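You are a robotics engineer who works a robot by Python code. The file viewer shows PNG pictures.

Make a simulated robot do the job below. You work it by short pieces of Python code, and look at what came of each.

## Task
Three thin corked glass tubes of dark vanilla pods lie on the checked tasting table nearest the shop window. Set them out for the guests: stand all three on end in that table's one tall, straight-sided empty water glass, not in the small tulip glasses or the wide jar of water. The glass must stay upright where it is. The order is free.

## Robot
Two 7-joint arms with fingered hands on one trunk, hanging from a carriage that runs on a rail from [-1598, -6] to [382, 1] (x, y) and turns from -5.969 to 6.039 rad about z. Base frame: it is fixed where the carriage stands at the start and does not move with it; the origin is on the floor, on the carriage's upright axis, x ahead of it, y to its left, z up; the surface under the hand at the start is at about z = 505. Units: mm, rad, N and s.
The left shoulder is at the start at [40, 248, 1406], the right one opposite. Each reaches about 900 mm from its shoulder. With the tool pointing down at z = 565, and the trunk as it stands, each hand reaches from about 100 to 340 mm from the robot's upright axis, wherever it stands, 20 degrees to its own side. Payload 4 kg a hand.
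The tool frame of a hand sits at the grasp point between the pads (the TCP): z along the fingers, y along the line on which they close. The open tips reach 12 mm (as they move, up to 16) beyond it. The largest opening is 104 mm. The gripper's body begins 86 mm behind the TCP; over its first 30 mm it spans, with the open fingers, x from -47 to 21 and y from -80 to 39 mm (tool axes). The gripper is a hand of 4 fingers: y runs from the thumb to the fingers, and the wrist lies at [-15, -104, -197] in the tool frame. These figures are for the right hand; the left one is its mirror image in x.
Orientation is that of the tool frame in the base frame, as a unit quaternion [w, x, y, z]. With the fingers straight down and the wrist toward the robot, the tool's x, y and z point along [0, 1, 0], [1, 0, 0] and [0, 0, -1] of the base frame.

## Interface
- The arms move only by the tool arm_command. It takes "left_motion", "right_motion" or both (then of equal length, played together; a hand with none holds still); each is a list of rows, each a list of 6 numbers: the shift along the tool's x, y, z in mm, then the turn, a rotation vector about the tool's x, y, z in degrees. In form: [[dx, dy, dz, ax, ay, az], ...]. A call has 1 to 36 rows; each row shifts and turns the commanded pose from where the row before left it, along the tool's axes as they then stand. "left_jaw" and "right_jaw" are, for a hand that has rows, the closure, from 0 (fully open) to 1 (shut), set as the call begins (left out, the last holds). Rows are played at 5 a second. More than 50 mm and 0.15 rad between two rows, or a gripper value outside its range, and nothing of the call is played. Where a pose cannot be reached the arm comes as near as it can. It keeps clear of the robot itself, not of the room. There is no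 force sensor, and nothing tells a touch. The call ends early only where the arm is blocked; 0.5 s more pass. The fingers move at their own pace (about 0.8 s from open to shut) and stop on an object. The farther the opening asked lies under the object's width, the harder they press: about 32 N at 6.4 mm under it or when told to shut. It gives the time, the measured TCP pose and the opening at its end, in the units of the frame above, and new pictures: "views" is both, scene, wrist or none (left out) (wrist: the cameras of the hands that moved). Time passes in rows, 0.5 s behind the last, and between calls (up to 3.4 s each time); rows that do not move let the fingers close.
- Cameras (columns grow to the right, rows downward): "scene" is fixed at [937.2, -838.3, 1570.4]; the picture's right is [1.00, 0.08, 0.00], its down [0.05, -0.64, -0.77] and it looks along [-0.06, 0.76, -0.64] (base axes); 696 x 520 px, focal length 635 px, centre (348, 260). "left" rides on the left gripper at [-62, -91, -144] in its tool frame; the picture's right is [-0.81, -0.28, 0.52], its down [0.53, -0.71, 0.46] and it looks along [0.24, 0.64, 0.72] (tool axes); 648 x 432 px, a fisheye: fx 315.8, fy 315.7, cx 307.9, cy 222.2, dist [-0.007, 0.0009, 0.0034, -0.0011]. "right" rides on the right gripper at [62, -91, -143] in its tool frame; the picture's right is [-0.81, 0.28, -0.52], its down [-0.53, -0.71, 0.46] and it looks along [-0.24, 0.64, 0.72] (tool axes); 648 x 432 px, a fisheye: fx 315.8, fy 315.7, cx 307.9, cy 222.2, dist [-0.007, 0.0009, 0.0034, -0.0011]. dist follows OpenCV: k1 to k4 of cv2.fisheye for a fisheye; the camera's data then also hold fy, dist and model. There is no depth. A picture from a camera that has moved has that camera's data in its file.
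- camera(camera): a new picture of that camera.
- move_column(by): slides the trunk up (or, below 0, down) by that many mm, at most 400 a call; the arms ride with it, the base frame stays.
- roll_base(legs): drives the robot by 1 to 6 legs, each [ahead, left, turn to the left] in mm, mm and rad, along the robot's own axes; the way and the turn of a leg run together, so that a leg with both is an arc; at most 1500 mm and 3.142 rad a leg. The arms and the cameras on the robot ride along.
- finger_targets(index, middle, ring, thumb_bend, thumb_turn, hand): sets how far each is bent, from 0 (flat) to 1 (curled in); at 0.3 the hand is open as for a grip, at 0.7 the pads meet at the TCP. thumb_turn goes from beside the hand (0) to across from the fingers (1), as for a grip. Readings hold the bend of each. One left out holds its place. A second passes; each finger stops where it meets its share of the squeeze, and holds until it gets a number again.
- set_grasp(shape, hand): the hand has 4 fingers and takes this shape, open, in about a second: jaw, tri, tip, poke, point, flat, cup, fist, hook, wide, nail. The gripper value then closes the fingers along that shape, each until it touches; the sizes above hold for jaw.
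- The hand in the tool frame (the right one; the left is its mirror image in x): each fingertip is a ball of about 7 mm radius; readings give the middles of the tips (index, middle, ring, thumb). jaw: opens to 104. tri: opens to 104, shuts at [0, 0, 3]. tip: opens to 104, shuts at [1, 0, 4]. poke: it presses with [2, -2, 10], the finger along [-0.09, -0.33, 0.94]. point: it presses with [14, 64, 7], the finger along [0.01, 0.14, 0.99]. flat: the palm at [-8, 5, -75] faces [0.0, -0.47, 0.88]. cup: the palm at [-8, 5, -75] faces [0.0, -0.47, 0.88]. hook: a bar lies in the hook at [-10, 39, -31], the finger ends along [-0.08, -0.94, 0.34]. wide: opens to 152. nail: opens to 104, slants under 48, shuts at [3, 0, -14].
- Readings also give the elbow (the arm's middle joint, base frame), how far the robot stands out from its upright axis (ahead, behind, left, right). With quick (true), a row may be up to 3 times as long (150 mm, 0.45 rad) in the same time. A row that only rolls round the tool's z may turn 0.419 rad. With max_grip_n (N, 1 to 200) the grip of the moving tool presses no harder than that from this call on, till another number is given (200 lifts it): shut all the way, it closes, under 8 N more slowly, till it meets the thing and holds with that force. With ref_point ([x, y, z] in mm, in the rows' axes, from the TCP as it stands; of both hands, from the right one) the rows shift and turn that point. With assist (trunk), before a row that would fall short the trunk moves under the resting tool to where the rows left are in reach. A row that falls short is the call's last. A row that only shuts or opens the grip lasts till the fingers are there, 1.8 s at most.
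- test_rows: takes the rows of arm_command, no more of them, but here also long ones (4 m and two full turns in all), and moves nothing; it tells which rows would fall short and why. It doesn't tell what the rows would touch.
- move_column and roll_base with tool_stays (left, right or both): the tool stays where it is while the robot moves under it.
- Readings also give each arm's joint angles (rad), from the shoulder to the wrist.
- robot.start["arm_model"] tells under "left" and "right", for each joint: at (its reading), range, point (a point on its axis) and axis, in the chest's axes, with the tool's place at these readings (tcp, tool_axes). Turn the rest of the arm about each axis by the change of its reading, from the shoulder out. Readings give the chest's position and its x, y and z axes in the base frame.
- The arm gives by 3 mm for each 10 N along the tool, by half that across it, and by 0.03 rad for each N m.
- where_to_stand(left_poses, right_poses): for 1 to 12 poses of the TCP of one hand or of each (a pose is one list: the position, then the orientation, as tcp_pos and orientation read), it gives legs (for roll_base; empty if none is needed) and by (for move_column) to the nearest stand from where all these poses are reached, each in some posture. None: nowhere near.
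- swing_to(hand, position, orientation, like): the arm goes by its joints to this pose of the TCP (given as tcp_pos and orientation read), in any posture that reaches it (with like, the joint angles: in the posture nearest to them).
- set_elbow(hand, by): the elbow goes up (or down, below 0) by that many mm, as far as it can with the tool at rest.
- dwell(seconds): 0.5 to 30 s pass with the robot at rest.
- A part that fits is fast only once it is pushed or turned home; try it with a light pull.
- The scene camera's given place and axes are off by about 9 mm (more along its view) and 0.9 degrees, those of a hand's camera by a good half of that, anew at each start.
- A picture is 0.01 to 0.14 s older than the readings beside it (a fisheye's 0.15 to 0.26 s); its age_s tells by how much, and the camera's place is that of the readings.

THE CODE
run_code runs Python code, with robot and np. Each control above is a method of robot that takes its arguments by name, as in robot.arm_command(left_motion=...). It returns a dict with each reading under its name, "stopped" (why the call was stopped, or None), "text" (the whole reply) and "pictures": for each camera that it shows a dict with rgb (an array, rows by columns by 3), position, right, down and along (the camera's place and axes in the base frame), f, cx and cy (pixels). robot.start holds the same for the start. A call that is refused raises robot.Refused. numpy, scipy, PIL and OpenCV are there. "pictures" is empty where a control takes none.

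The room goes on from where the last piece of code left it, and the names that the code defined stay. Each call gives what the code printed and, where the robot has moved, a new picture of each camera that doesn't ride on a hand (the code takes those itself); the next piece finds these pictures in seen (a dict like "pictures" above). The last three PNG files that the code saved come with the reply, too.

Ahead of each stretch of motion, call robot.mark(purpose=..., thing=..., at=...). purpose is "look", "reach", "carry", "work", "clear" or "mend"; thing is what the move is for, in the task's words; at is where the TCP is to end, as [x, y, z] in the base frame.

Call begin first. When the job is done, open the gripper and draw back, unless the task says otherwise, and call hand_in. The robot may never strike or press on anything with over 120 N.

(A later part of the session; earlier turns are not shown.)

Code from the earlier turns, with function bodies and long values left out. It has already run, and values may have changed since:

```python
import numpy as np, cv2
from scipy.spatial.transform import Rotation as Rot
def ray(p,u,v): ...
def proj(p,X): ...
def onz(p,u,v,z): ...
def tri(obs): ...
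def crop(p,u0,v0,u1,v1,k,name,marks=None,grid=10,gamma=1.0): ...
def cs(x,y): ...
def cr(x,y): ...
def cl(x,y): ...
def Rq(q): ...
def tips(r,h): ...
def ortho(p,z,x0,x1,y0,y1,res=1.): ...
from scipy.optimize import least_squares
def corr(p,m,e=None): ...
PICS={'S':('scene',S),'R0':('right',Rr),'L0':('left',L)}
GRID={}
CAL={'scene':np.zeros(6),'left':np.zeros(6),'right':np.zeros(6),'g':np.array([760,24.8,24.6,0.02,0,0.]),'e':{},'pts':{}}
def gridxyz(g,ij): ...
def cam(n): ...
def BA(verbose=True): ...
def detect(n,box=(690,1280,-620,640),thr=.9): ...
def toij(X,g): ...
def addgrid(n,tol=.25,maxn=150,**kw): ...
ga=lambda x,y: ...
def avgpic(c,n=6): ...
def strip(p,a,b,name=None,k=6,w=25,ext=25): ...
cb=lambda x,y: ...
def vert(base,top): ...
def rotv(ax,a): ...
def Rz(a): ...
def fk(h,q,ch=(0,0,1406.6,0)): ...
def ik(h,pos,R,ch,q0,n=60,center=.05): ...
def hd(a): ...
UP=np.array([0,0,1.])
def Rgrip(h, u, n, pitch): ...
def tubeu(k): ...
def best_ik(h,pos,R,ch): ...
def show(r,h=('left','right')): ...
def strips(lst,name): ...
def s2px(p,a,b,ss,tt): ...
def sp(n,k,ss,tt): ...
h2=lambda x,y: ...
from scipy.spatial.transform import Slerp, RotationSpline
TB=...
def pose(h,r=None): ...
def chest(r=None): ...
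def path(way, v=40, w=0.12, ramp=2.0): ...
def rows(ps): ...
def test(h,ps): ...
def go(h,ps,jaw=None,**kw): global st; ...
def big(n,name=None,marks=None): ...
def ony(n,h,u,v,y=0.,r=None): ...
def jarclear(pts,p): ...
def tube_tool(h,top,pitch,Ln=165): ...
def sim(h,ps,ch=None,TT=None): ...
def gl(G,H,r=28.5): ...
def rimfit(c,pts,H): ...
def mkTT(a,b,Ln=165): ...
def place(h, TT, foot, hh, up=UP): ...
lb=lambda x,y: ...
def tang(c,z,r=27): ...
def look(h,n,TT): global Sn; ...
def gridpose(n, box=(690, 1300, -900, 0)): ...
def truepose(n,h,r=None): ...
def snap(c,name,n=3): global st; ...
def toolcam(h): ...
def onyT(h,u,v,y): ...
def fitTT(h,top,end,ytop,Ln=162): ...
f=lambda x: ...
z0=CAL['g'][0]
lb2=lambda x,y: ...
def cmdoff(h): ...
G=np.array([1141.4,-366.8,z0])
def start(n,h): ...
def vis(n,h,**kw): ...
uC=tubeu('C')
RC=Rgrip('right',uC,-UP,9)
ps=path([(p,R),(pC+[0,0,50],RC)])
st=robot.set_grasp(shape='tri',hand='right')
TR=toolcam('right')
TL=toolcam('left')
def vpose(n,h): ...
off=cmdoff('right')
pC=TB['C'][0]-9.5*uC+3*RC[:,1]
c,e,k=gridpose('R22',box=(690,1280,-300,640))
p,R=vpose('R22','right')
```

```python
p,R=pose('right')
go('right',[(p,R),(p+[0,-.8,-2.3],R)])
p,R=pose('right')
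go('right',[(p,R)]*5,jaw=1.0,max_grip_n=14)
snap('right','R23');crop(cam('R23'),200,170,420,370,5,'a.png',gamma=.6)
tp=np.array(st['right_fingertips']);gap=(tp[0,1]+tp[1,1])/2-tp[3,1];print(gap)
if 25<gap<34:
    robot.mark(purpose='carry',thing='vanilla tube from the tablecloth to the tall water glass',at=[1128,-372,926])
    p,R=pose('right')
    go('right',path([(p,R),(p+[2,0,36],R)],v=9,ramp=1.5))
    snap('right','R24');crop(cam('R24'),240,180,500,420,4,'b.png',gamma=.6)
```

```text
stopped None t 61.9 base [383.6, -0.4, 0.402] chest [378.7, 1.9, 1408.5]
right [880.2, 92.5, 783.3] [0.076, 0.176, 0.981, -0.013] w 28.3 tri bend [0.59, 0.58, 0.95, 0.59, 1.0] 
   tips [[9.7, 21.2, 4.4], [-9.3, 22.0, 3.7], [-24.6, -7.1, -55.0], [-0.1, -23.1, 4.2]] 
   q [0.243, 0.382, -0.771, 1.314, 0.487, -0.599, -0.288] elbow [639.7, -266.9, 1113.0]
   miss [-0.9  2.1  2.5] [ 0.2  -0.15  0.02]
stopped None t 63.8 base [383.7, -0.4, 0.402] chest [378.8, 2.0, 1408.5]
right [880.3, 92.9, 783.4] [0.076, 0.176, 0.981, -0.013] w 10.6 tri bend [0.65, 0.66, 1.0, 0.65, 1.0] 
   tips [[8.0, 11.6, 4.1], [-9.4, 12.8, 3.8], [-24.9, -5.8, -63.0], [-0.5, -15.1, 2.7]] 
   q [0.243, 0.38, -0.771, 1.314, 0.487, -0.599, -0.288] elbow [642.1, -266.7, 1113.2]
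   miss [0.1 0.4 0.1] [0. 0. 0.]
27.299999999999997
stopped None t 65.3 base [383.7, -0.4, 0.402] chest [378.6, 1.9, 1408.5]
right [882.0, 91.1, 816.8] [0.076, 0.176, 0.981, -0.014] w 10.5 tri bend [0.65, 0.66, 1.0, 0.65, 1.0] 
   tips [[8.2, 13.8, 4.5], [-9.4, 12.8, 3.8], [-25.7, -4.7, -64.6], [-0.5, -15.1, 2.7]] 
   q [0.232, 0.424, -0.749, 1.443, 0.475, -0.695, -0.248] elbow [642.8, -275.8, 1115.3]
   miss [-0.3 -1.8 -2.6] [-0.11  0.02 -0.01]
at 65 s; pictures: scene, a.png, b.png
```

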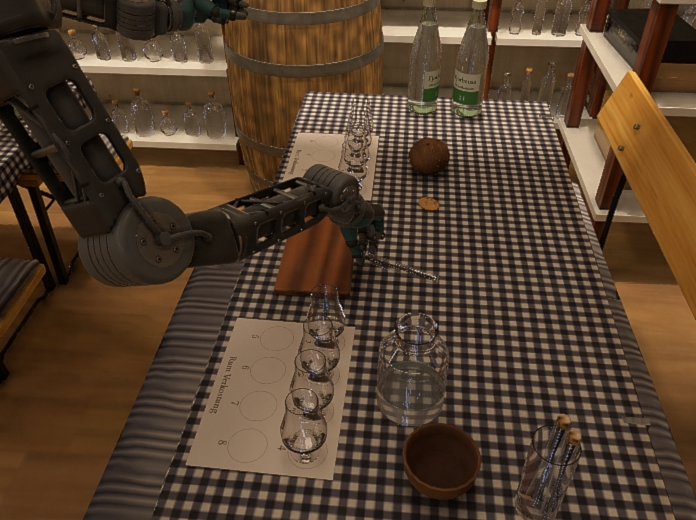

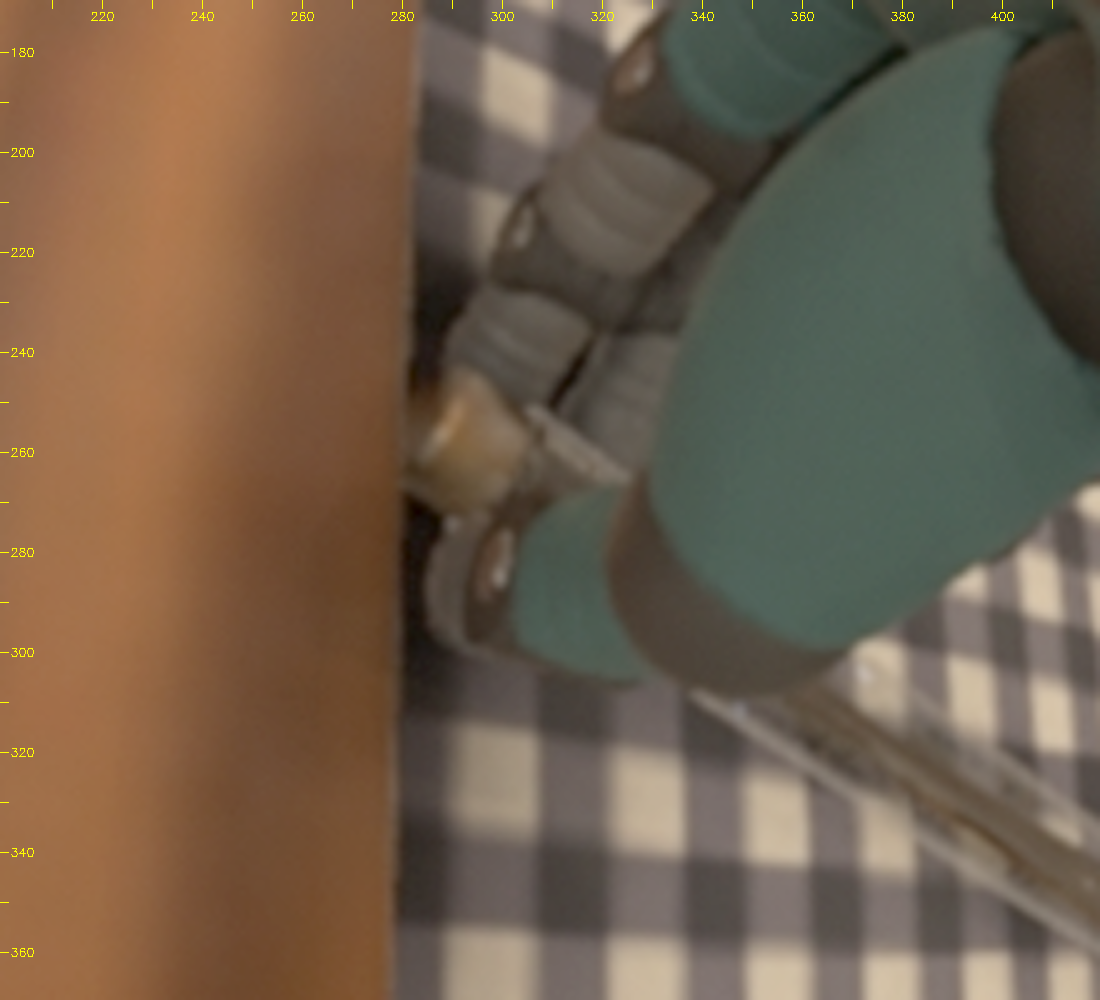

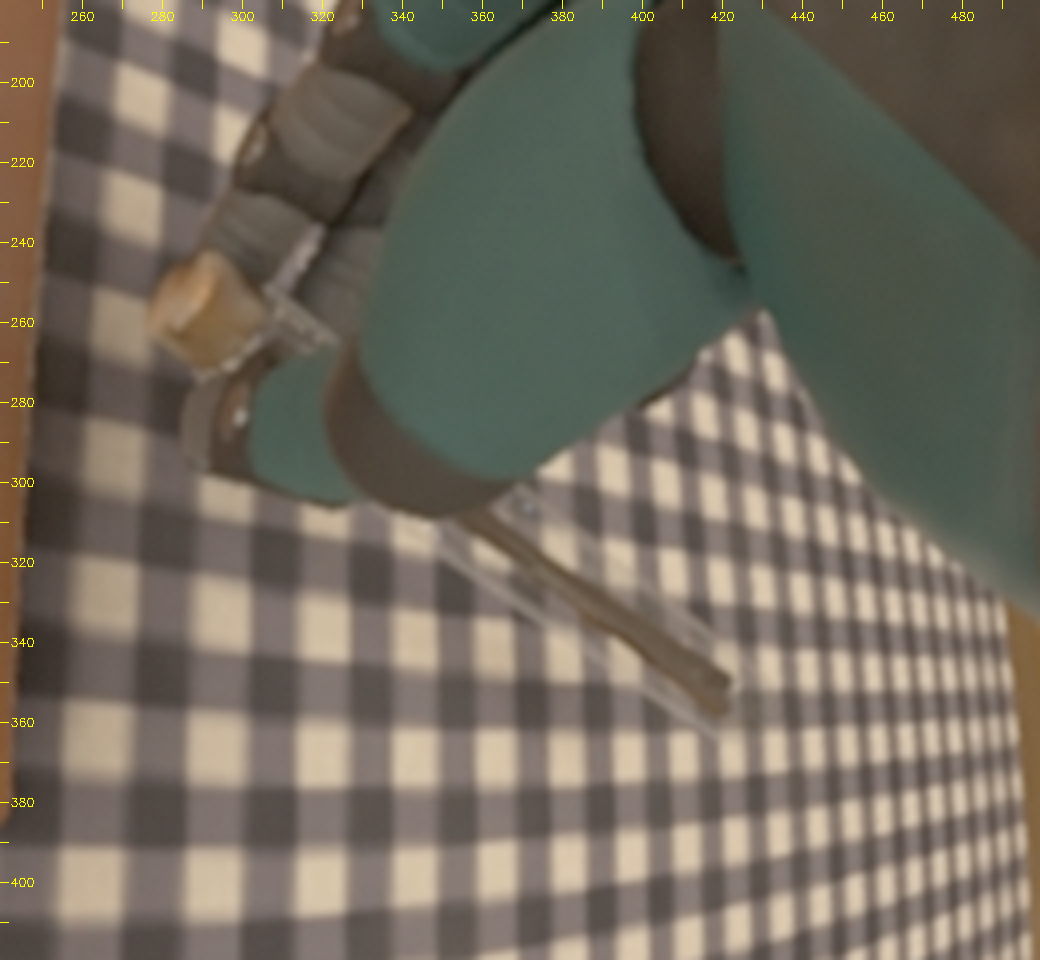

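```python
TT=fitTT('right',(285.5,253.5),(425,356),-1);print(TT.round(1))
slot3=G+12.5*hd(202)
tg=place('right',TT,slot3+[0,0,186],26)
p,R=pose('right');sl=Slerp([0,1],Rot.from_matrix([R,tg[1]]));f=lambda x:sl(x).as_matrix()
ps=path([(p,R),(p+[8,-5,60],f(.06)),(np.array([950,10,1040.]),f(.5)),(np.array([1050,-190,1120.]),f(.9)),tg],v=36,w=.11)
sim('right',ps,TT=TT);test('right',ps)
```

```text
[[  13.9   -1.     3.2]
 [-145.4   -1.2   32.7]]
[882.  91. 817.] end [1021.   38.  807.] wrist [ 831.   -1. 1014.] elb [ 642. -281. 1118.] err 0.0 mg 0.83 [ 0.23  0.43 -0.75  1.44  0.48 -0.69 -0.25]
[883.  91. 826.] end [1021.   36.  815.] wrist [ 831.   -4. 1022.] elb [ 641. -285. 1118.] err 0.0 mg 0.84 [ 0.22  0.44 -0.74  1.48  0.47 -0.7  -0.23]
[886.  89. 852.] end [1022.   29.  839.] wrist [ 830.  -12. 1044.] elb [ 637. -298. 1120.] err 0.0 mg 0.87 [ 0.19  0.47 -0.7   1.57  0.47 -0.72 -0.17]
[891.  85. 884.] end [1023.   17.  865.] wrist [ 829.  -26. 1068.] elb [ 629. -312. 1121.] err 0.0 mg 0.85 [ 0.15  0.5  -0.63  1.67  0.46 -0.72 -0.09]
[897.  81. 906.] end [1022.    5.  881.] wrist [ 826.  -40. 1081.] elb [ 618. -322. 1121.] err 0.0 mg 0.78 [ 0.09  0.51 -0.57  1.74  0.45 -0.7  -0.02]
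[902.  76. 926.] end [1021.   -7.  894.] wrist [ 822.  -52. 1092.] elb [ 606. -330. 1120.] err 0.0 mg 0.72 [ 0.04  0.51 -0.5   1.79  0.43 -0.68  0.05]
[907.  70. 945.] end [1020.  -19.  906.] wrist [ 818.  -65. 1100.] elb [ 592. -335. 1118.] err 0.0 mg 0.67 [-0.01  0.5  -0.44  1.84  0.4  -0.65  0.12]
[912.  63. 962.] end [1018.  -30.  915.] wrist [ 814.  -76. 1107.] elb [ 577. -337. 1115.] err 0.0 mg 0.63 [-0.07  0.48 -0.37  1.89  0.38 -0.61  0.18]
[918.  56. 977.] end [1016.  -41.  922.] wrist [ 809.  -86. 1111.] elb [ 560. -337. 1112.] err 0.0 mg 0.59 [-0.12  0.46 -0.31  1.92  0.36 -0.58  0.24]
[923.  49. 991.] end [1014.  -51.  928.] wrist [ 805.  -96. 1114.] elb [ 544. -333. 1108.] err 0.0 mg 0.56 [-0.16  0.42 -0.24  1.95  0.33 -0.55  0.29]
[ 929.   40. 1005.] end [1012.  -61.  933.] wrist [ 800. -104. 1116.] elb [ 527. -327. 1104.] err 0.0 mg 0.53 [-0.21  0.37 -0.19  1.98  0.31 -0.52  0.34]
[ 936.   31. 1017.] end [1011.  -70.  937.] wrist [ 796. -112. 1118.] elb [ 511. -318. 1101.] err 0.0 mg 0.51 [-0.24  0.32 -0.13  2.    0.29 -0.48  0.39]
[ 943.   21. 1028.] end [1010.  -79.  940.] wrist [ 793. -118. 1119.] elb [ 495. -307. 1098.] err 0.0 mg 0.50 [-0.27  0.26 -0.08  2.02  0.27 -0.45  0.43]
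[ 950.   10. 1040.] end [1009.  -87.  943.] wrist [ 790. -124. 1120.] elb [ 482. -294. 1095.] err 0.0 mg 0.48 [-0.29  0.2  -0.03  2.03  0.26 -0.43  0.47]
[ 958.   -2. 1051.] end [1010.  -96.  947.] wrist [ 788. -130. 1121.] elb [ 470. -280. 1093.] err 0.0 mg 0.47 [-0.3   0.14  0.02  2.04  0.24 -0.4   0.52]
[ 967.  -18. 1063.] end [1011. -106.  951.] wrist [ 788. -138. 1124.] elb [ 461. -267. 1092.] err 0.0 mg 0.46 [-0.31  0.09  0.07  2.05  0.24 -0.38  0.56]
[ 977.  -36. 1074.] end [1014. -118.  956.] wrist [ 789. -147. 1127.] elb [ 455. -254. 1091.] err 0.0 mg 0.44 [-0.31  0.04  0.12  2.07  0.23 -0.37  0.61]
[ 987.  -56. 1085.] end [1018. -131.  961.] wrist [ 792. -157. 1130.] elb [ 452. -241. 1090.] err 0.0 mg 0.40 [-0.3  -0.01  0.17  2.07  0.23 -0.36  0.67]
[ 998.  -78. 1096.] end [1023. -146.  965.] wrist [ 796. -167. 1134.] elb [ 451. -228. 1089.] err 0.0 mg 0.35 [-0.29 -0.05  0.23  2.08  0.22 -0.35  0.72]
[1009. -102. 1105.] end [1030. -161.  969.] wrist [ 802. -178. 1137.] elb [ 454. -215. 1088.] err 0.0 mg 0.31 [-0.26 -0.09  0.29  2.07  0.21 -0.35  0.78]
[1021. -127. 1112.] end [1037. -176.  972.] wrist [ 808. -190. 1140.] elb [ 459. -202. 1087.] err 0.0 mg 0.28 [-0.23 -0.12  0.35  2.07  0.2  -0.36  0.85]
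[1033. -153. 1117.] end [1045. -191.  974.] wrist [ 816. -202. 1141.] elb [ 468. -189. 1086.] err 0.0 mg 0.25 [-0.19 -0.15  0.41  2.05  0.18 -0.36  0.92]
[1045. -179. 1120.] end [1054. -207.  974.] wrist [ 825. -213. 1141.] elb [ 478. -177. 1086.] err 0.0 mg 0.22 [-0.14 -0.18  0.47  2.02  0.16 -0.37  0.99]
[1059. -209. 1120.] end [1066. -229.  972.] wrist [ 837. -233. 1140.] elb [ 493. -181. 1085.] err 0.0 mg 0.24 [-0.1  -0.16  0.52  1.99  0.16 -0.37  1.05]
[1073. -242. 1119.] end [1079. -257.  971.] wrist [ 850. -259. 1139.] elb [ 508. -197. 1083.] err 0.0 mg 0.30 [-0.08 -0.1   0.57  1.94  0.19 -0.38  1.11]
[1086. -276. 1117.] end [1092. -285.  968.] wrist [ 864. -286. 1137.] elb [ 522. -214. 1083.] err 0.0 mg 0.37 [-0.05 -0.03  0.61  1.88  0.23 -0.38  1.15]
[1099. -309. 1113.] end [1105. -314.  964.] wrist [ 877. -313. 1134.] elb [ 537. -232. 1084.] err 0.0 mg 0.43 [-0.03  0.03  0.64  1.81  0.26 -0.37  1.19]
[1112. -342. 1109.] end [1117. -343.  960.] wrist [ 890. -340. 1129.] elb [ 551. -250. 1087.] err 0.0 mg 0.50 [-0.01  0.1   0.67  1.73  0.31 -0.35  1.21]
[1122. -367. 1105.] end [1127. -364.  956.] wrist [ 899. -360. 1126.] elb [ 562. -264. 1091.] err 0.0 mg 0.55 [ 0.    0.15  0.69  1.66  0.34 -0.34  1.23]
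[1125. -375. 1103.] end [1130. -371.  954.] wrist [ 903. -367. 1124.] elb [ 565. -269. 1092.] err 0.0 mg 0.57 [ 0.    0.17  0.69  1.64  0.35 -0.33  1.24]
29 rows: every row is in reach
right fingertips at the last pose, as now bent (base frame): [[1137.0, -382.0, 1112.0], [1134.0, -384.0, 1095.0], [1062.0, -399.0, 1092.0], [1122.0, -358.0, 1104.0]]
at 65 s; pictures: scene
```

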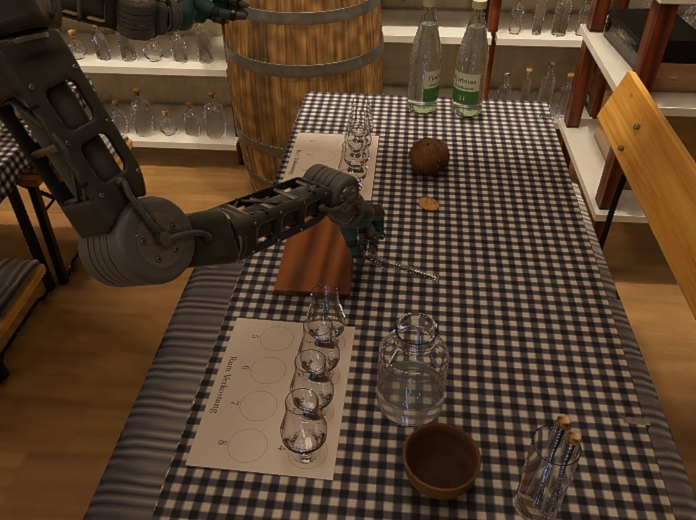

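```python
go('right',ps)
snap('right','R25',5)
c,e,k=gridpose('R25',box=(900,1300,-700,200));CAL['e']['R25']=e;p,R=vpose('R25','right');print(e.round(4),k,p.round(1));W=p+TT@R.T;print((W-G).round(1))
Sn=corr(avgpic('scene',6),CAL['scene'])
crop(Sn,510,290,650,490,5,'a.png',gamma=.6,marks=proj(Sn,W))
t=np.linspace(0,2*np.pi,17)[:-1]
crop(cam('R25'),260,220,510,432,5,'b.png',gamma=.7,marks=proj(cam('R25'),np.r_[W,gl(G,140,28)[16:]]))
```

```text
stopped None t 72.2 base [383.7, -0.4, 0.402] chest [378.6, 2.0, 1408.7]
right [1125.4, -373.1, 1105.3] [-0.141, 0.749, 0.174, 0.624] w 10.6 tri bend [0.66, 0.66, 1.0, 0.65, 1.0] 
   tips [[10.6, 11.2, 4.1], [-8.9, 12.1, 4.6], [-24.6, -4.4, -66.8], [-0.5, -15.1, 2.7]] 
   q [-0.061, 0.255, 0.607, 1.644, 0.124, -0.309, 1.58] elbow [556.8, -298.9, 1101.4]
   miss [0.2 1.8 2.3] [-0.23 -0.14 -0.14]
[  1.6108 -13.9318  -4.366    0.0289  -0.0022  -0.0002] 15 [1126.3 -386.4 1099.4]
[[-10.5 -16.6 344.5]
 [ -9.6 -12.6 182.6]]
at 72 s; pictures: scene, a.png, b.png
```

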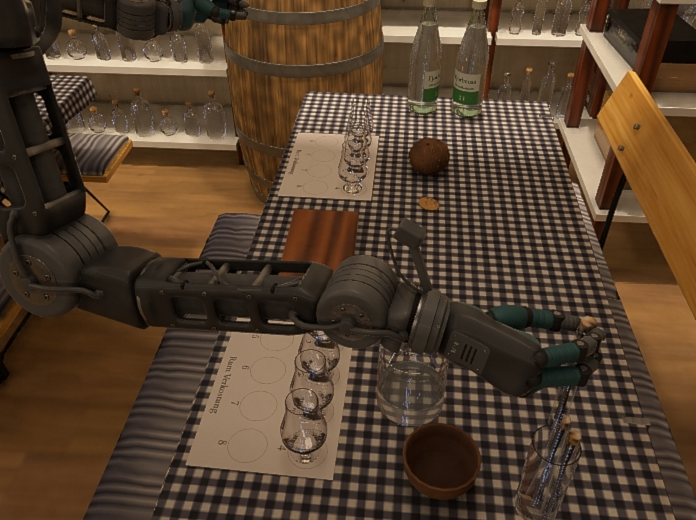

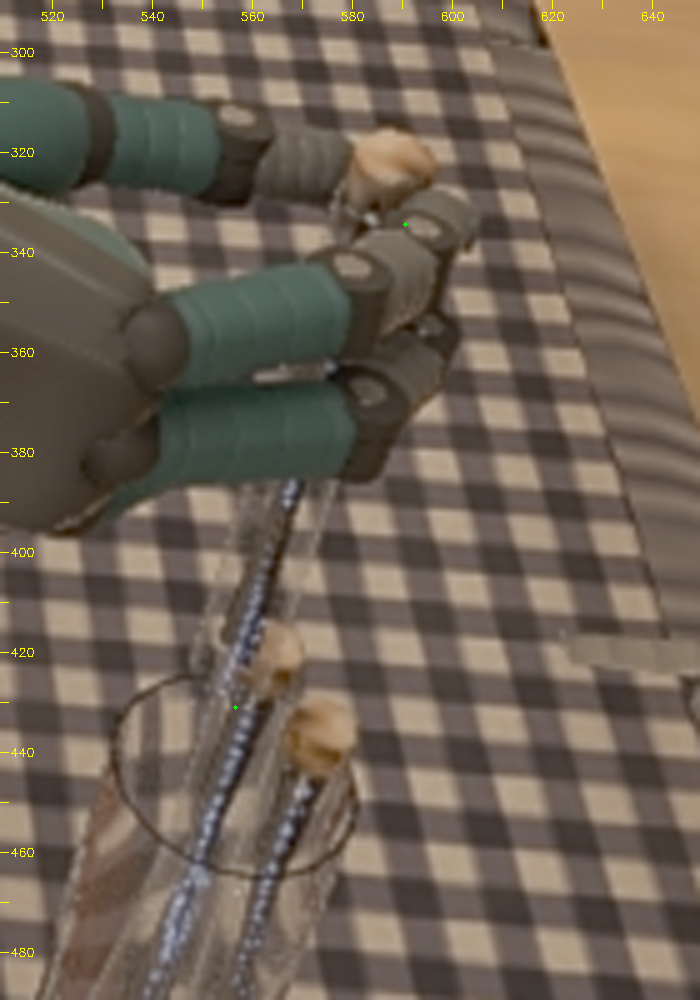

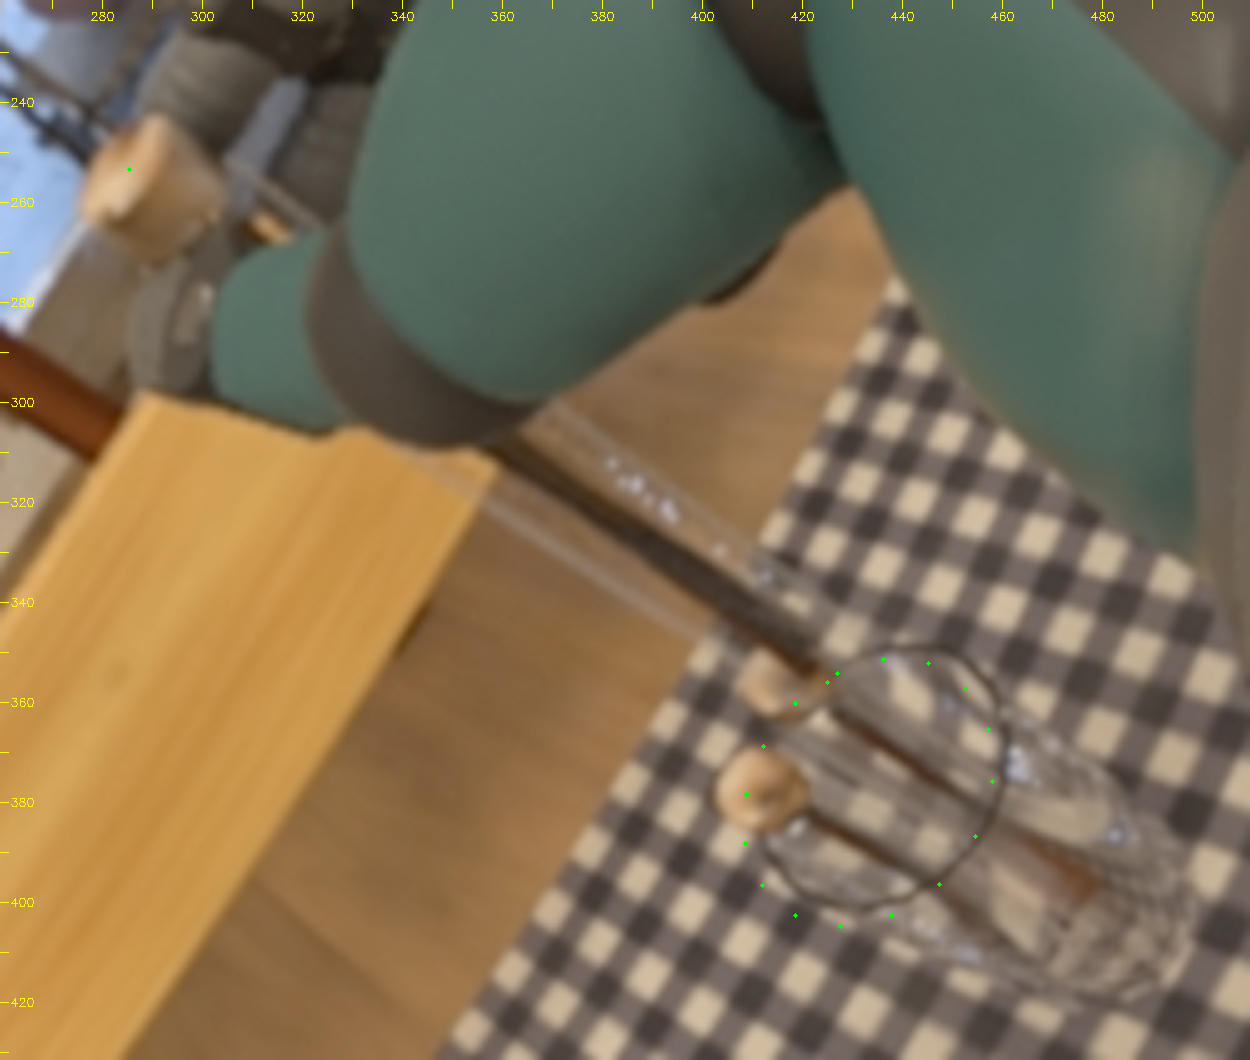

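```python
T1=np.array([1154.5,-373.6,939.2]);T2=np.array([1146.3,-353.2,939.])
def fitpose(n,h,pts=(),rimpx=(),scn=(),box=(900,1330,-700,200),Sn_=None):
    CAL['e'][n]=np.zeros(6);c=cam(n);X=detect(n,thr=.82,box=box)
    if len(X):
        uv=proj(c,X);ij=toij(X,CAL['g']);d=ij-np.round(ij);mo=np.angle(np.exp(2j*np.pi*d).mean(0))/2/np.pi;r=np.round(ij-mo)
        ok=(np.abs(ij-mo-r)<.2).all(1)&(np.linalg.norm(X-c['position'],axis=1)<800);Xg=gridxyz(CAL['g'],r[ok]);uv=uv[ok];print('grid',ok.sum(),(mo*24.5).round(1))
    def f(e,parts=False):
        CAL['e'][n]=e;c=cam(n);p,R=vpose(n,h);o={'prior':e/[1.5,1.5,1.5,.005,.005,.005]}
        if len(X):o['grid']=((proj(c,Xg)-uv)/1.).ravel()
        if pts:o['pts']=np.concatenate([(proj(c,P)[0]-[u,v])/1. for P,u,v in pts])
        if rimpx:o['rim']=np.array([(np.linalg.norm(onz(c,u,v,z0+140)[:2]-G[:2])-28)/1. for u,v in rimpx])
        if scn:o['scn']=np.concatenate([(proj(Sn,p+R@P)[0]-[u,v])/.8 for P,u,v in scn])
        return o if parts else np.concatenate(list(o.values()))
    e=least_squares(f,np.zeros(6),loss='soft_l1',x_scale=[1,1,1,.003,.003,.003]).x
    print(e.round(4),{k:(v.round(1) if k in('pts','scn') else np.sqrt((v**2).mean()).round(2)) for k,v in f(e,True).items()})
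    p,R=vpose(n,h);print('tcp',p.round(1),'tube-G',(p+TT@R.T-G).round(1).tolist());return p,R
rb=lambda x,y:(260+x/5-.5,220+y/5-.5)
rim25=[rb(*q) for q in[(850,665),(900,647),(950,652),(990,690),(1006,750),(995,810),(960,865),(910,897),(850,910),(800,893),(768,855)]]
p,R=fitpose('R25','right',pts=[(T2,*rb(757,786)),(T1,*rb(772,678))],rimpx=rim25,scn=[(TT[0],589.3,319.8)])
W=p+TT@R.T;print(proj(Sn,W).round(1))
crop(Sn,530,395,590,455,16,'a.png',gamma=.6,marks=proj(Sn,W))
crop(cam('R25'),380,320,470,410,11,'b.png',gamma=.6,marks=proj(cam('R25'),np.r_[W,[T1,T2],gl(G,140,28)[16:]]))
```

```text
grid 25 [0.9 0.9]
[ 2.0925 -1.9454  0.7112  0.0047  0.0043 -0.0054] {'prior': np.float64(1.05), 'grid': np.float64(0.52), 'pts': array([-0.9, -0.5,  0.2, -0.5]), 'rim': np.float64(0.47), 'scn': array([0.3, 5.3])}
tcp [1126.1 -377.3 1104.3] tube-G [[-10.7, -7.1, 349.2], [-10.8, -7.1, 187.3]]
[[589.5 324. ]
 [555.6 424.5]]
at 72 s; pictures: a.png, b.png
```

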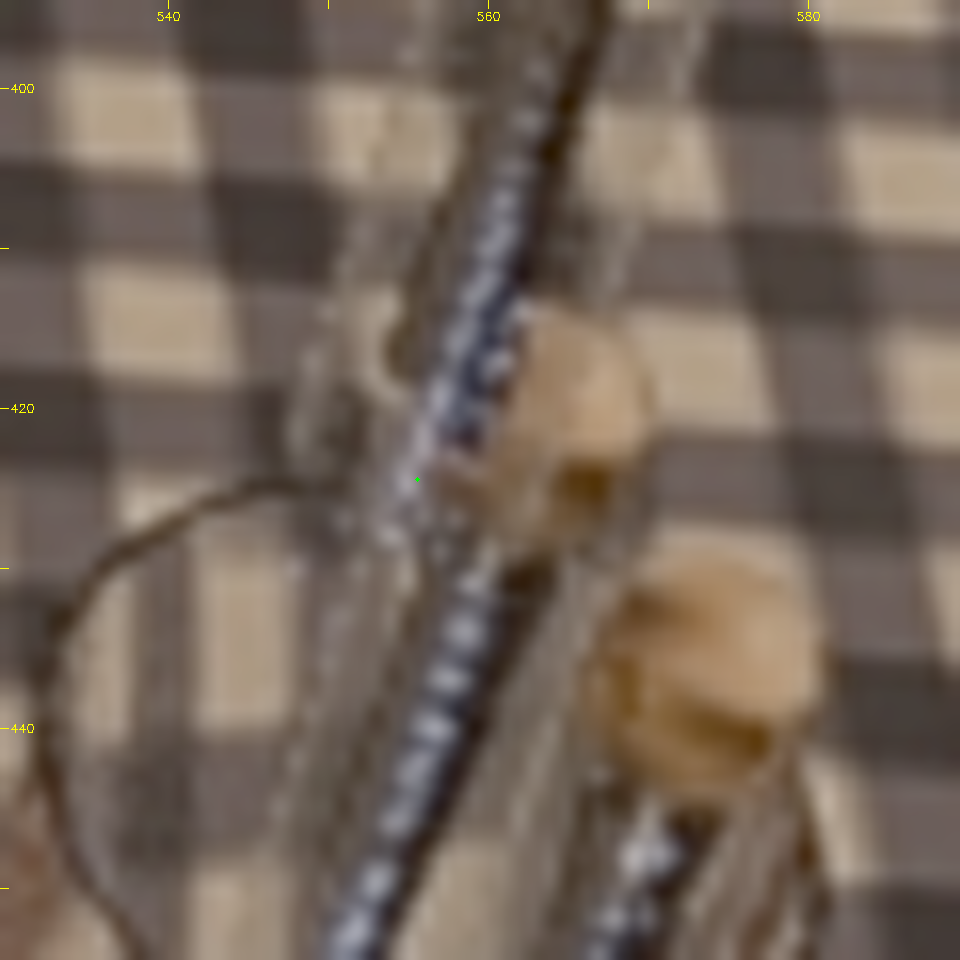

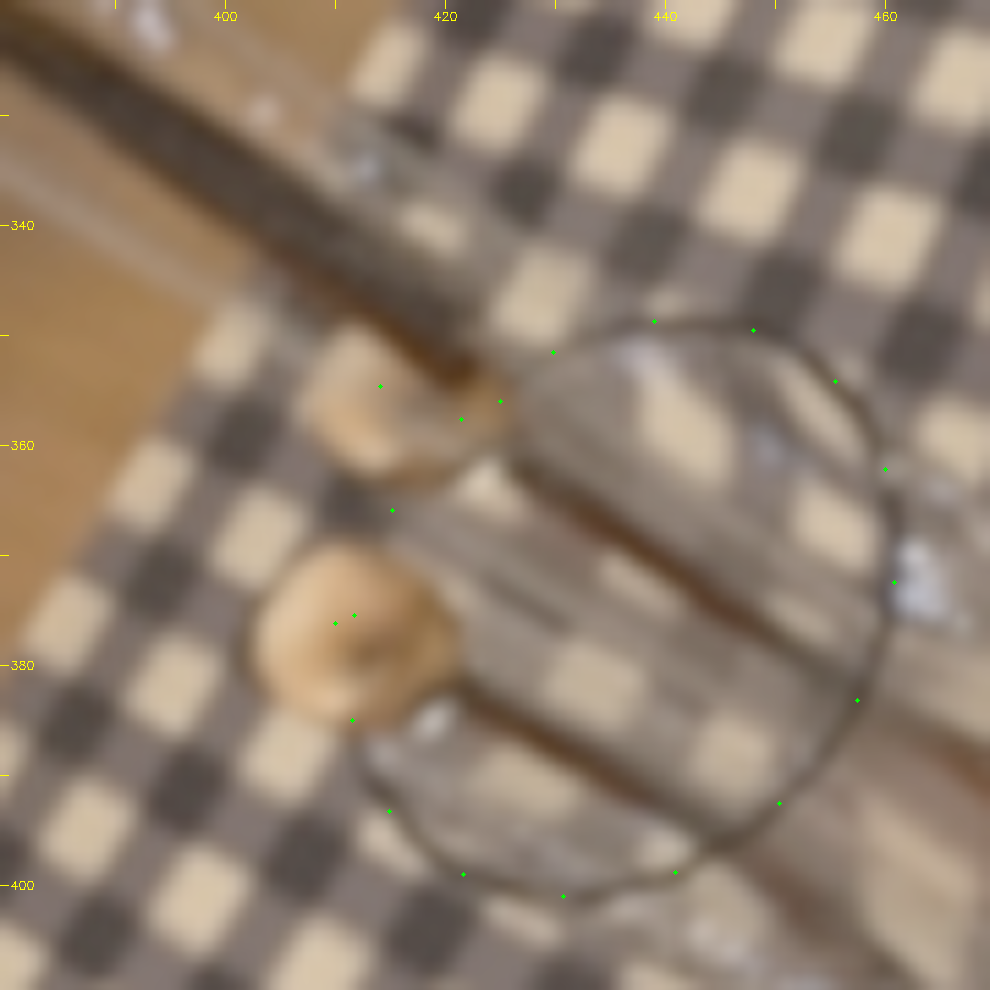

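```python
off=cmdoff('right');print(off.round(1))
p,R=vpose('R25','right');p=p+[0,2.2,.5]+.5*off
w1=place('right',TT,G+[-11.3,-4.7,140],26);w2=place('right',TT,G+[-11.5,-4.7,44],26)
ps=path([(p,R),w1,w2],v=17);sim('right',ps[::4]+[ps[-1]],TT=TT);test('right',ps)
robot.mark(purpose='carry',thing='vanilla tube from the tablecloth into the tall water glass',at=(w2[0]-[0,0,32]).round().tolist())
go('right',ps)
look('right','R26',TT);print('cmd-meas',cmdoff('right').round(1))
```

```text
[ 0.6 -0.1 -0.8]
[1126. -375. 1104.] end [1131. -372.  955.] wrist [ 904. -365. 1126.] elb [ 559. -298. 1098.] err 0.0 mg 0.65 [-0.06  0.25  0.61  1.64  0.12 -0.31  1.58]
[1125. -375. 1057.] end [1130. -372.  908.] wrist [ 903. -367. 1078.] elb [ 558. -297. 1098.] err 0.0 mg 0.65 [-0.06  0.25  0.59  1.51  0.13 -0.17  1.57]
[1125. -375.  993.] end [1130. -372.  844.] wrist [ 903. -367. 1014.] elb [ 568. -292. 1098.] err 0.0 mg 0.65 [-0.02  0.25  0.56  1.29  0.13  0.01  1.56]
[1125. -375.  961.] end [1130. -372.  812.] wrist [ 903. -367.  982.] elb [ 579. -291. 1100.] err 0.0 mg 0.67 [0.01 0.26 0.54 1.16 0.13 0.11 1.55]
11 rows: every row is in reach
right fingertips at the last pose, as now bent (base frame): [[1136.0, -381.0, 970.0], [1133.0, -383.0, 951.0], [1062.0, -401.0, 948.0], [1121.0, -358.0, 960.0]]
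stopped None t 74.8 base [383.7, -0.4, 0.402] chest [378.7, 1.9, 1408.7]
right [1125.8, -374.1, 960.9] [-0.143, 0.748, 0.177, 0.624] w 10.4 tri bend [0.65, 0.66, 1.0, 0.65, 1.0] 
   tips [[10.6, 11.2, 4.1], [-8.9, 12.1, 4.6], [-24.6, -4.4, -66.8], [0.4, -15.1, 3.1]] 
   q [0.01, 0.269, 0.531, 1.162, 0.152, 0.113, 1.534] elbow [578.9, -290.8, 1100.2]
   miss [ 0.5  0.8 -0.1] [-0.26 -0.22  0.28]
tube [[1130.4 -370.6  973.9]
 [1131.  -371.3  812. ]]
cmd-meas [ 0.1  0.7 -0.4]
at 75 s; pictures: scene, a.png, b.png
```

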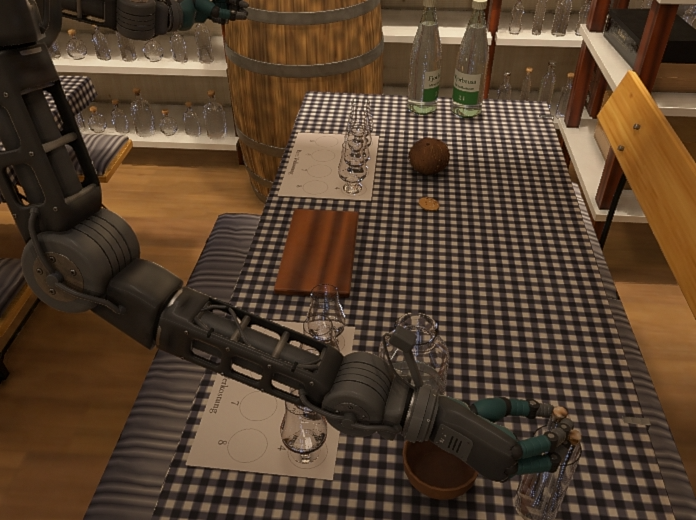

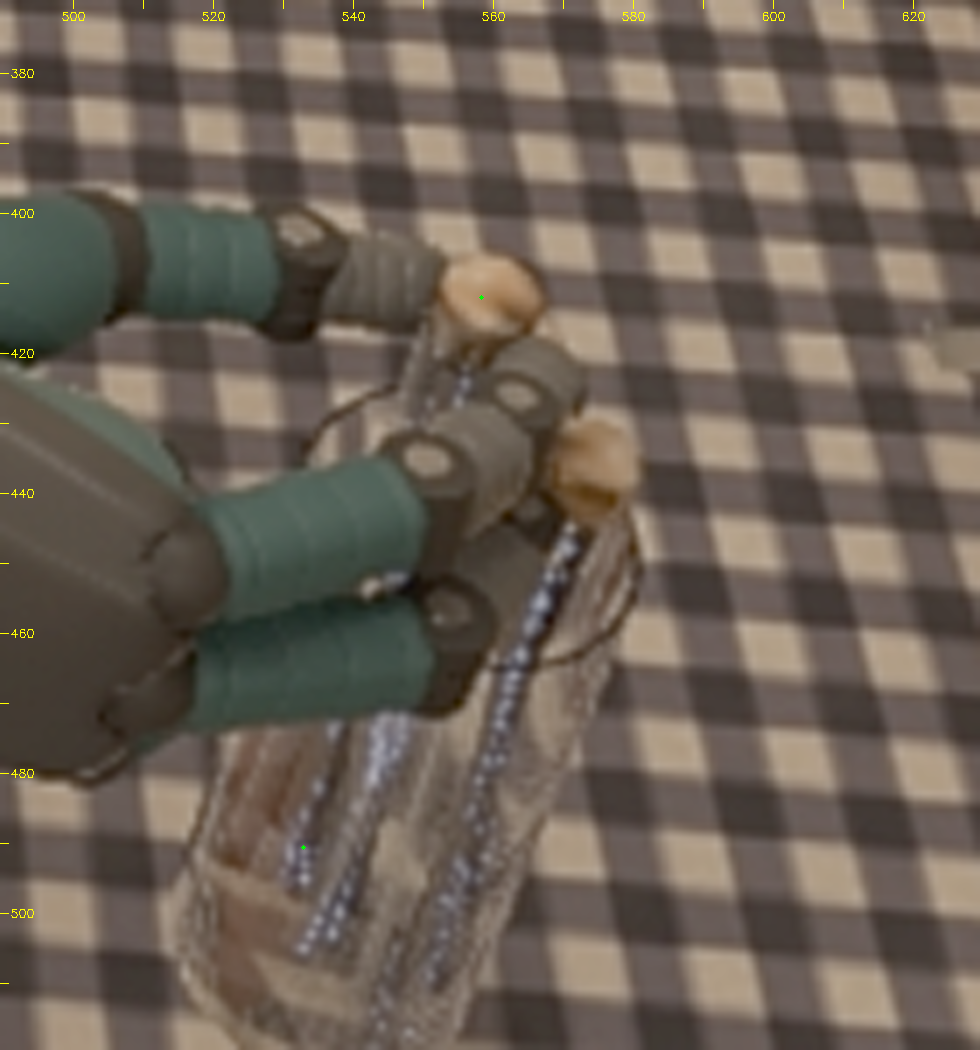

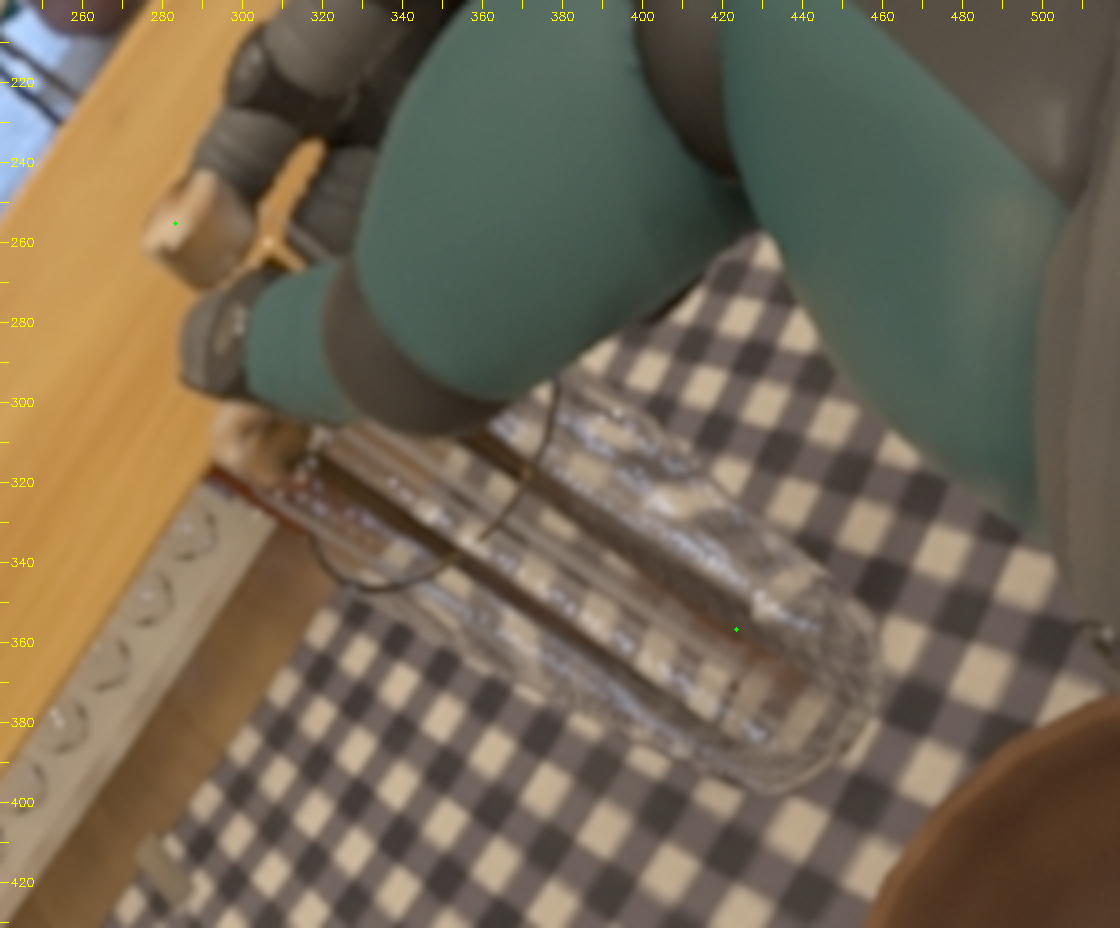

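```python
rb2=lambda x,y:(240+x/4-.5,200+y/4-.5)
rim26=[rb2(*q) for q in[(556,390),(548,440),(525,485),(490,530),(450,560),(410,582),(370,590),(335,578),(315,548)]]
p,R=fitpose('R26','right',pts=[(T2,*rb2(236,436))],rimpx=rim26,scn=[(TT[0],559.7,411.3)])
tp=p+np.array(st['right_fingertips'])@R.T
for nm,q in zip(('index','middle','ring','thumb'),tp):print(nm,(q-G).round(1),'to T1 %.1f T2 %.1f'%(np.linalg.norm((q-T1)[:2]),np.linalg.norm((q-T2)[:2])))
print(fk('right',st['right_joint angles'],chest())[2][5].round())
```

```text
grid 23 [-1.6 -0.3]
[ 2.8685  0.9562 -0.1419  0.0024  0.0022 -0.0054] {'prior': np.float64(0.97), 'grid': np.float64(0.38), 'pts': array([ 1.2, -4.1]), 'rim': np.float64(0.51), 'scn': array([-0.1,  2.4])}
tcp [1127.1 -375.2  960.4] tube-G [[-9.7, -5.0, 205.4], [-9.2, -5.2, 43.5]]
index [ -4.1 -15.9 202.1] to T1 19.4 T2 30.8
middle [ -6.4 -18.1 182.8] to T1 22.5 T2 33.6
ring [-79.3 -35.1 180.2] to T1 96.7 T2 97.3
thumb [-18.1   6.5 192.1] to T1 33.9 T2 24.1
[ 904. -367.  983.]
at 75 s; pictures: none, as the robot has not moved
```

```python
go('right',path([(p,R),(p+[-1.5,0,-8],R),(p+[-1.8,0,-33],R)],v=7,ramp=2))
look('right','R27',TT);print('cmd-meas',cmdoff('right').round(1))
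```

```text
stopped None t 76.3 base [383.7, -0.4, 0.402] chest [378.7, 1.9, 1408.7]
right [1123.3, -373.8, 927.7] [-0.144, 0.749, 0.176, 0.623] w 9.9 tri bend [0.65, 0.65, 1.0, 0.65, 1.0] 
   tips [[8.0, 12.5, 4.1], [-8.0, 12.0, 4.0], [-24.6, -4.4, -66.8], [0.4, -15.1, 3.1]] 
   q [0.047, 0.283, 0.504, 1.014, 0.155, 0.223, 1.534] elbow [592.1, -290.0, 1103.6]
   miss [-2.   1.4  0.3] [-0.08  0.15  0.39]
tube [[1127.9 -370.4  940.7]
 [1128.  -370.7  778.8]]
cmd-meas [0.6 0.5 0.2]
at 76 s; pictures: scene, a.png, b.png
```

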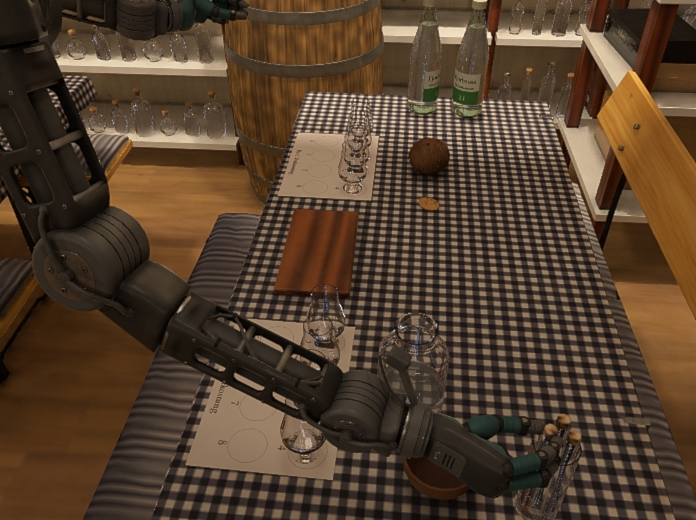

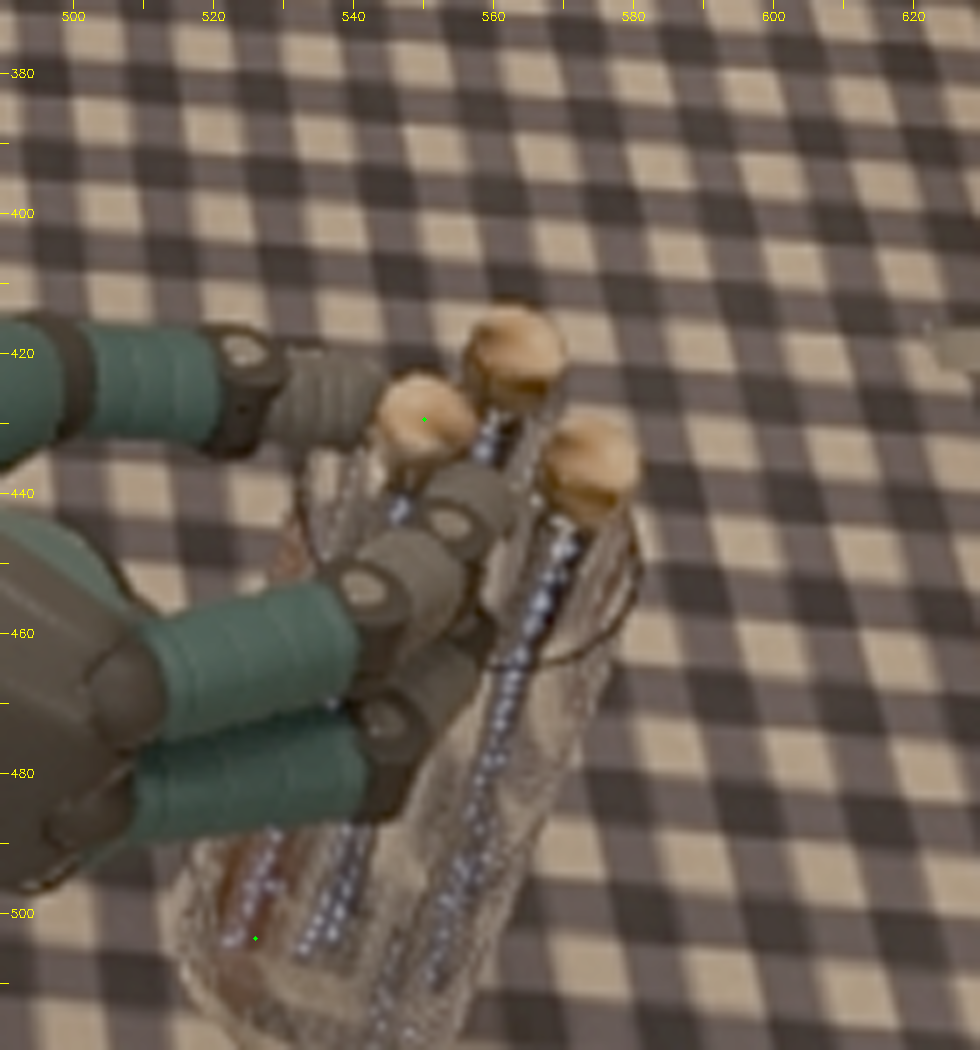

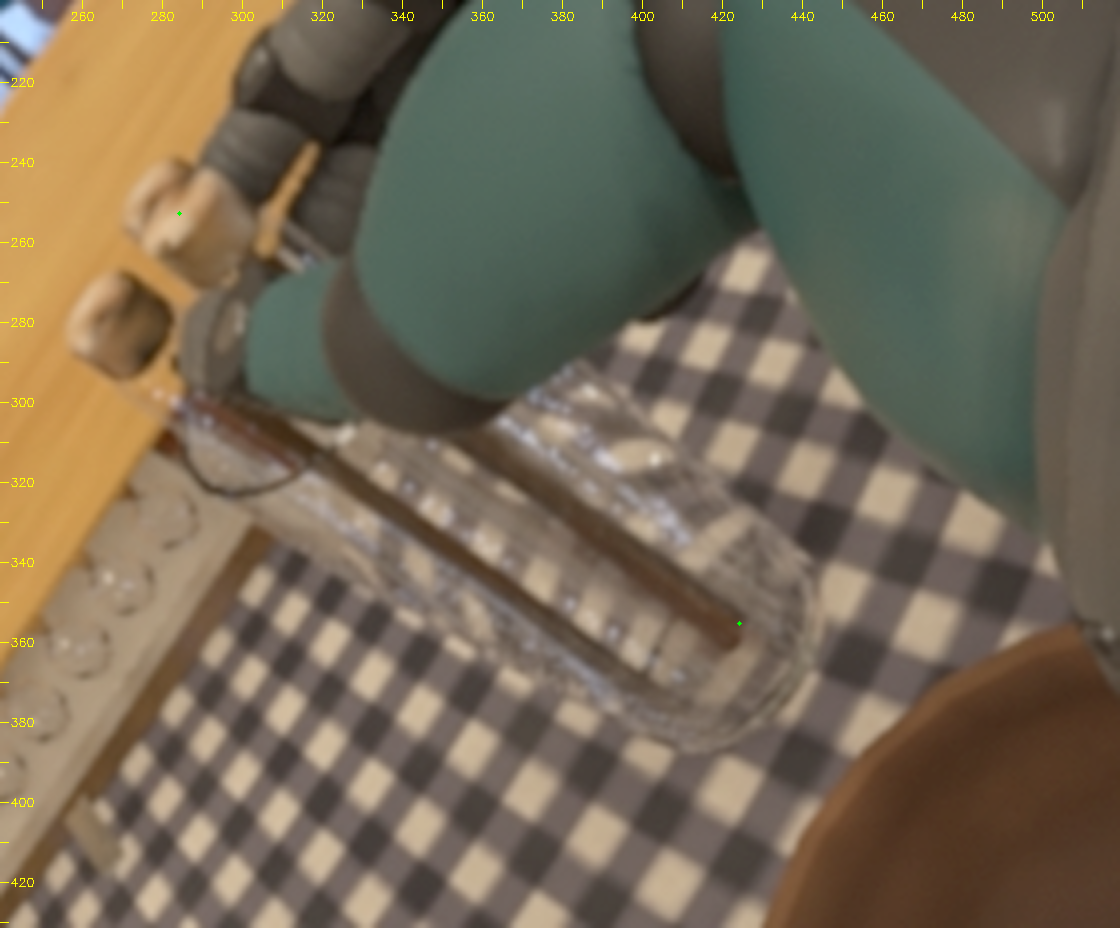

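```python
robot.mark(purpose='clear',thing='third vanilla tube standing in the tall water glass',at=[900,-300,1080])
p,R=pose('right')
go('right',[(p,R),(p,R)],jaw=1.0,max_grip_n=4)
p,R=pose('right')
go('right',[(p,R)]*3,jaw=.72)
look('right','R28',TT)
```

```text
stopped None t 77.0 base [383.7, -0.4, 0.402] chest [378.6, 1.9, 1408.7]
right [1123.4, -373.6, 928.0] [-0.144, 0.749, 0.176, 0.623] w 11.4 tri bend [0.65, 0.65, 1.0, 0.65, 1.0] 
   tips [[9.3, 13.2, 4.8], [-9.5, 12.6, 4.5], [-24.6, -4.4, -66.8], [0.4, -14.9, 2.7]] 
   q [0.047, 0.281, 0.504, 1.016, 0.155, 0.222, 1.532] elbow [592.1, -290.0, 1103.6]
   miss [0.1 0.2 0.3] [0. 0. 0.]
stopped None t 78.4 base [383.7, -0.4, 0.402] chest [378.7, 1.9, 1408.7]
right [1123.4, -373.6, 927.6] [-0.144, 0.749, 0.176, 0.623] w 27.8 tri bend [0.58, 0.58, 0.95, 0.59, 1.0] 
   tips [[9.3, 22.2, 4.0], [-8.8, 22.2, 5.2], [-25.5, -6.7, -55.0], [0.2, -22.8, 2.8]] 
   q [0.049, 0.283, 0.503, 1.011, 0.155, 0.227, 1.534] elbow [595.1, -291.8, 1100.9]
   miss [ 0.   0.  -0.4] [0. 0. 0.]
tube [[1128.  -370.2  940.6]
 [1128.1 -370.5  778.7]]
at 78 s; pictures: scene, a.png, b.png
```

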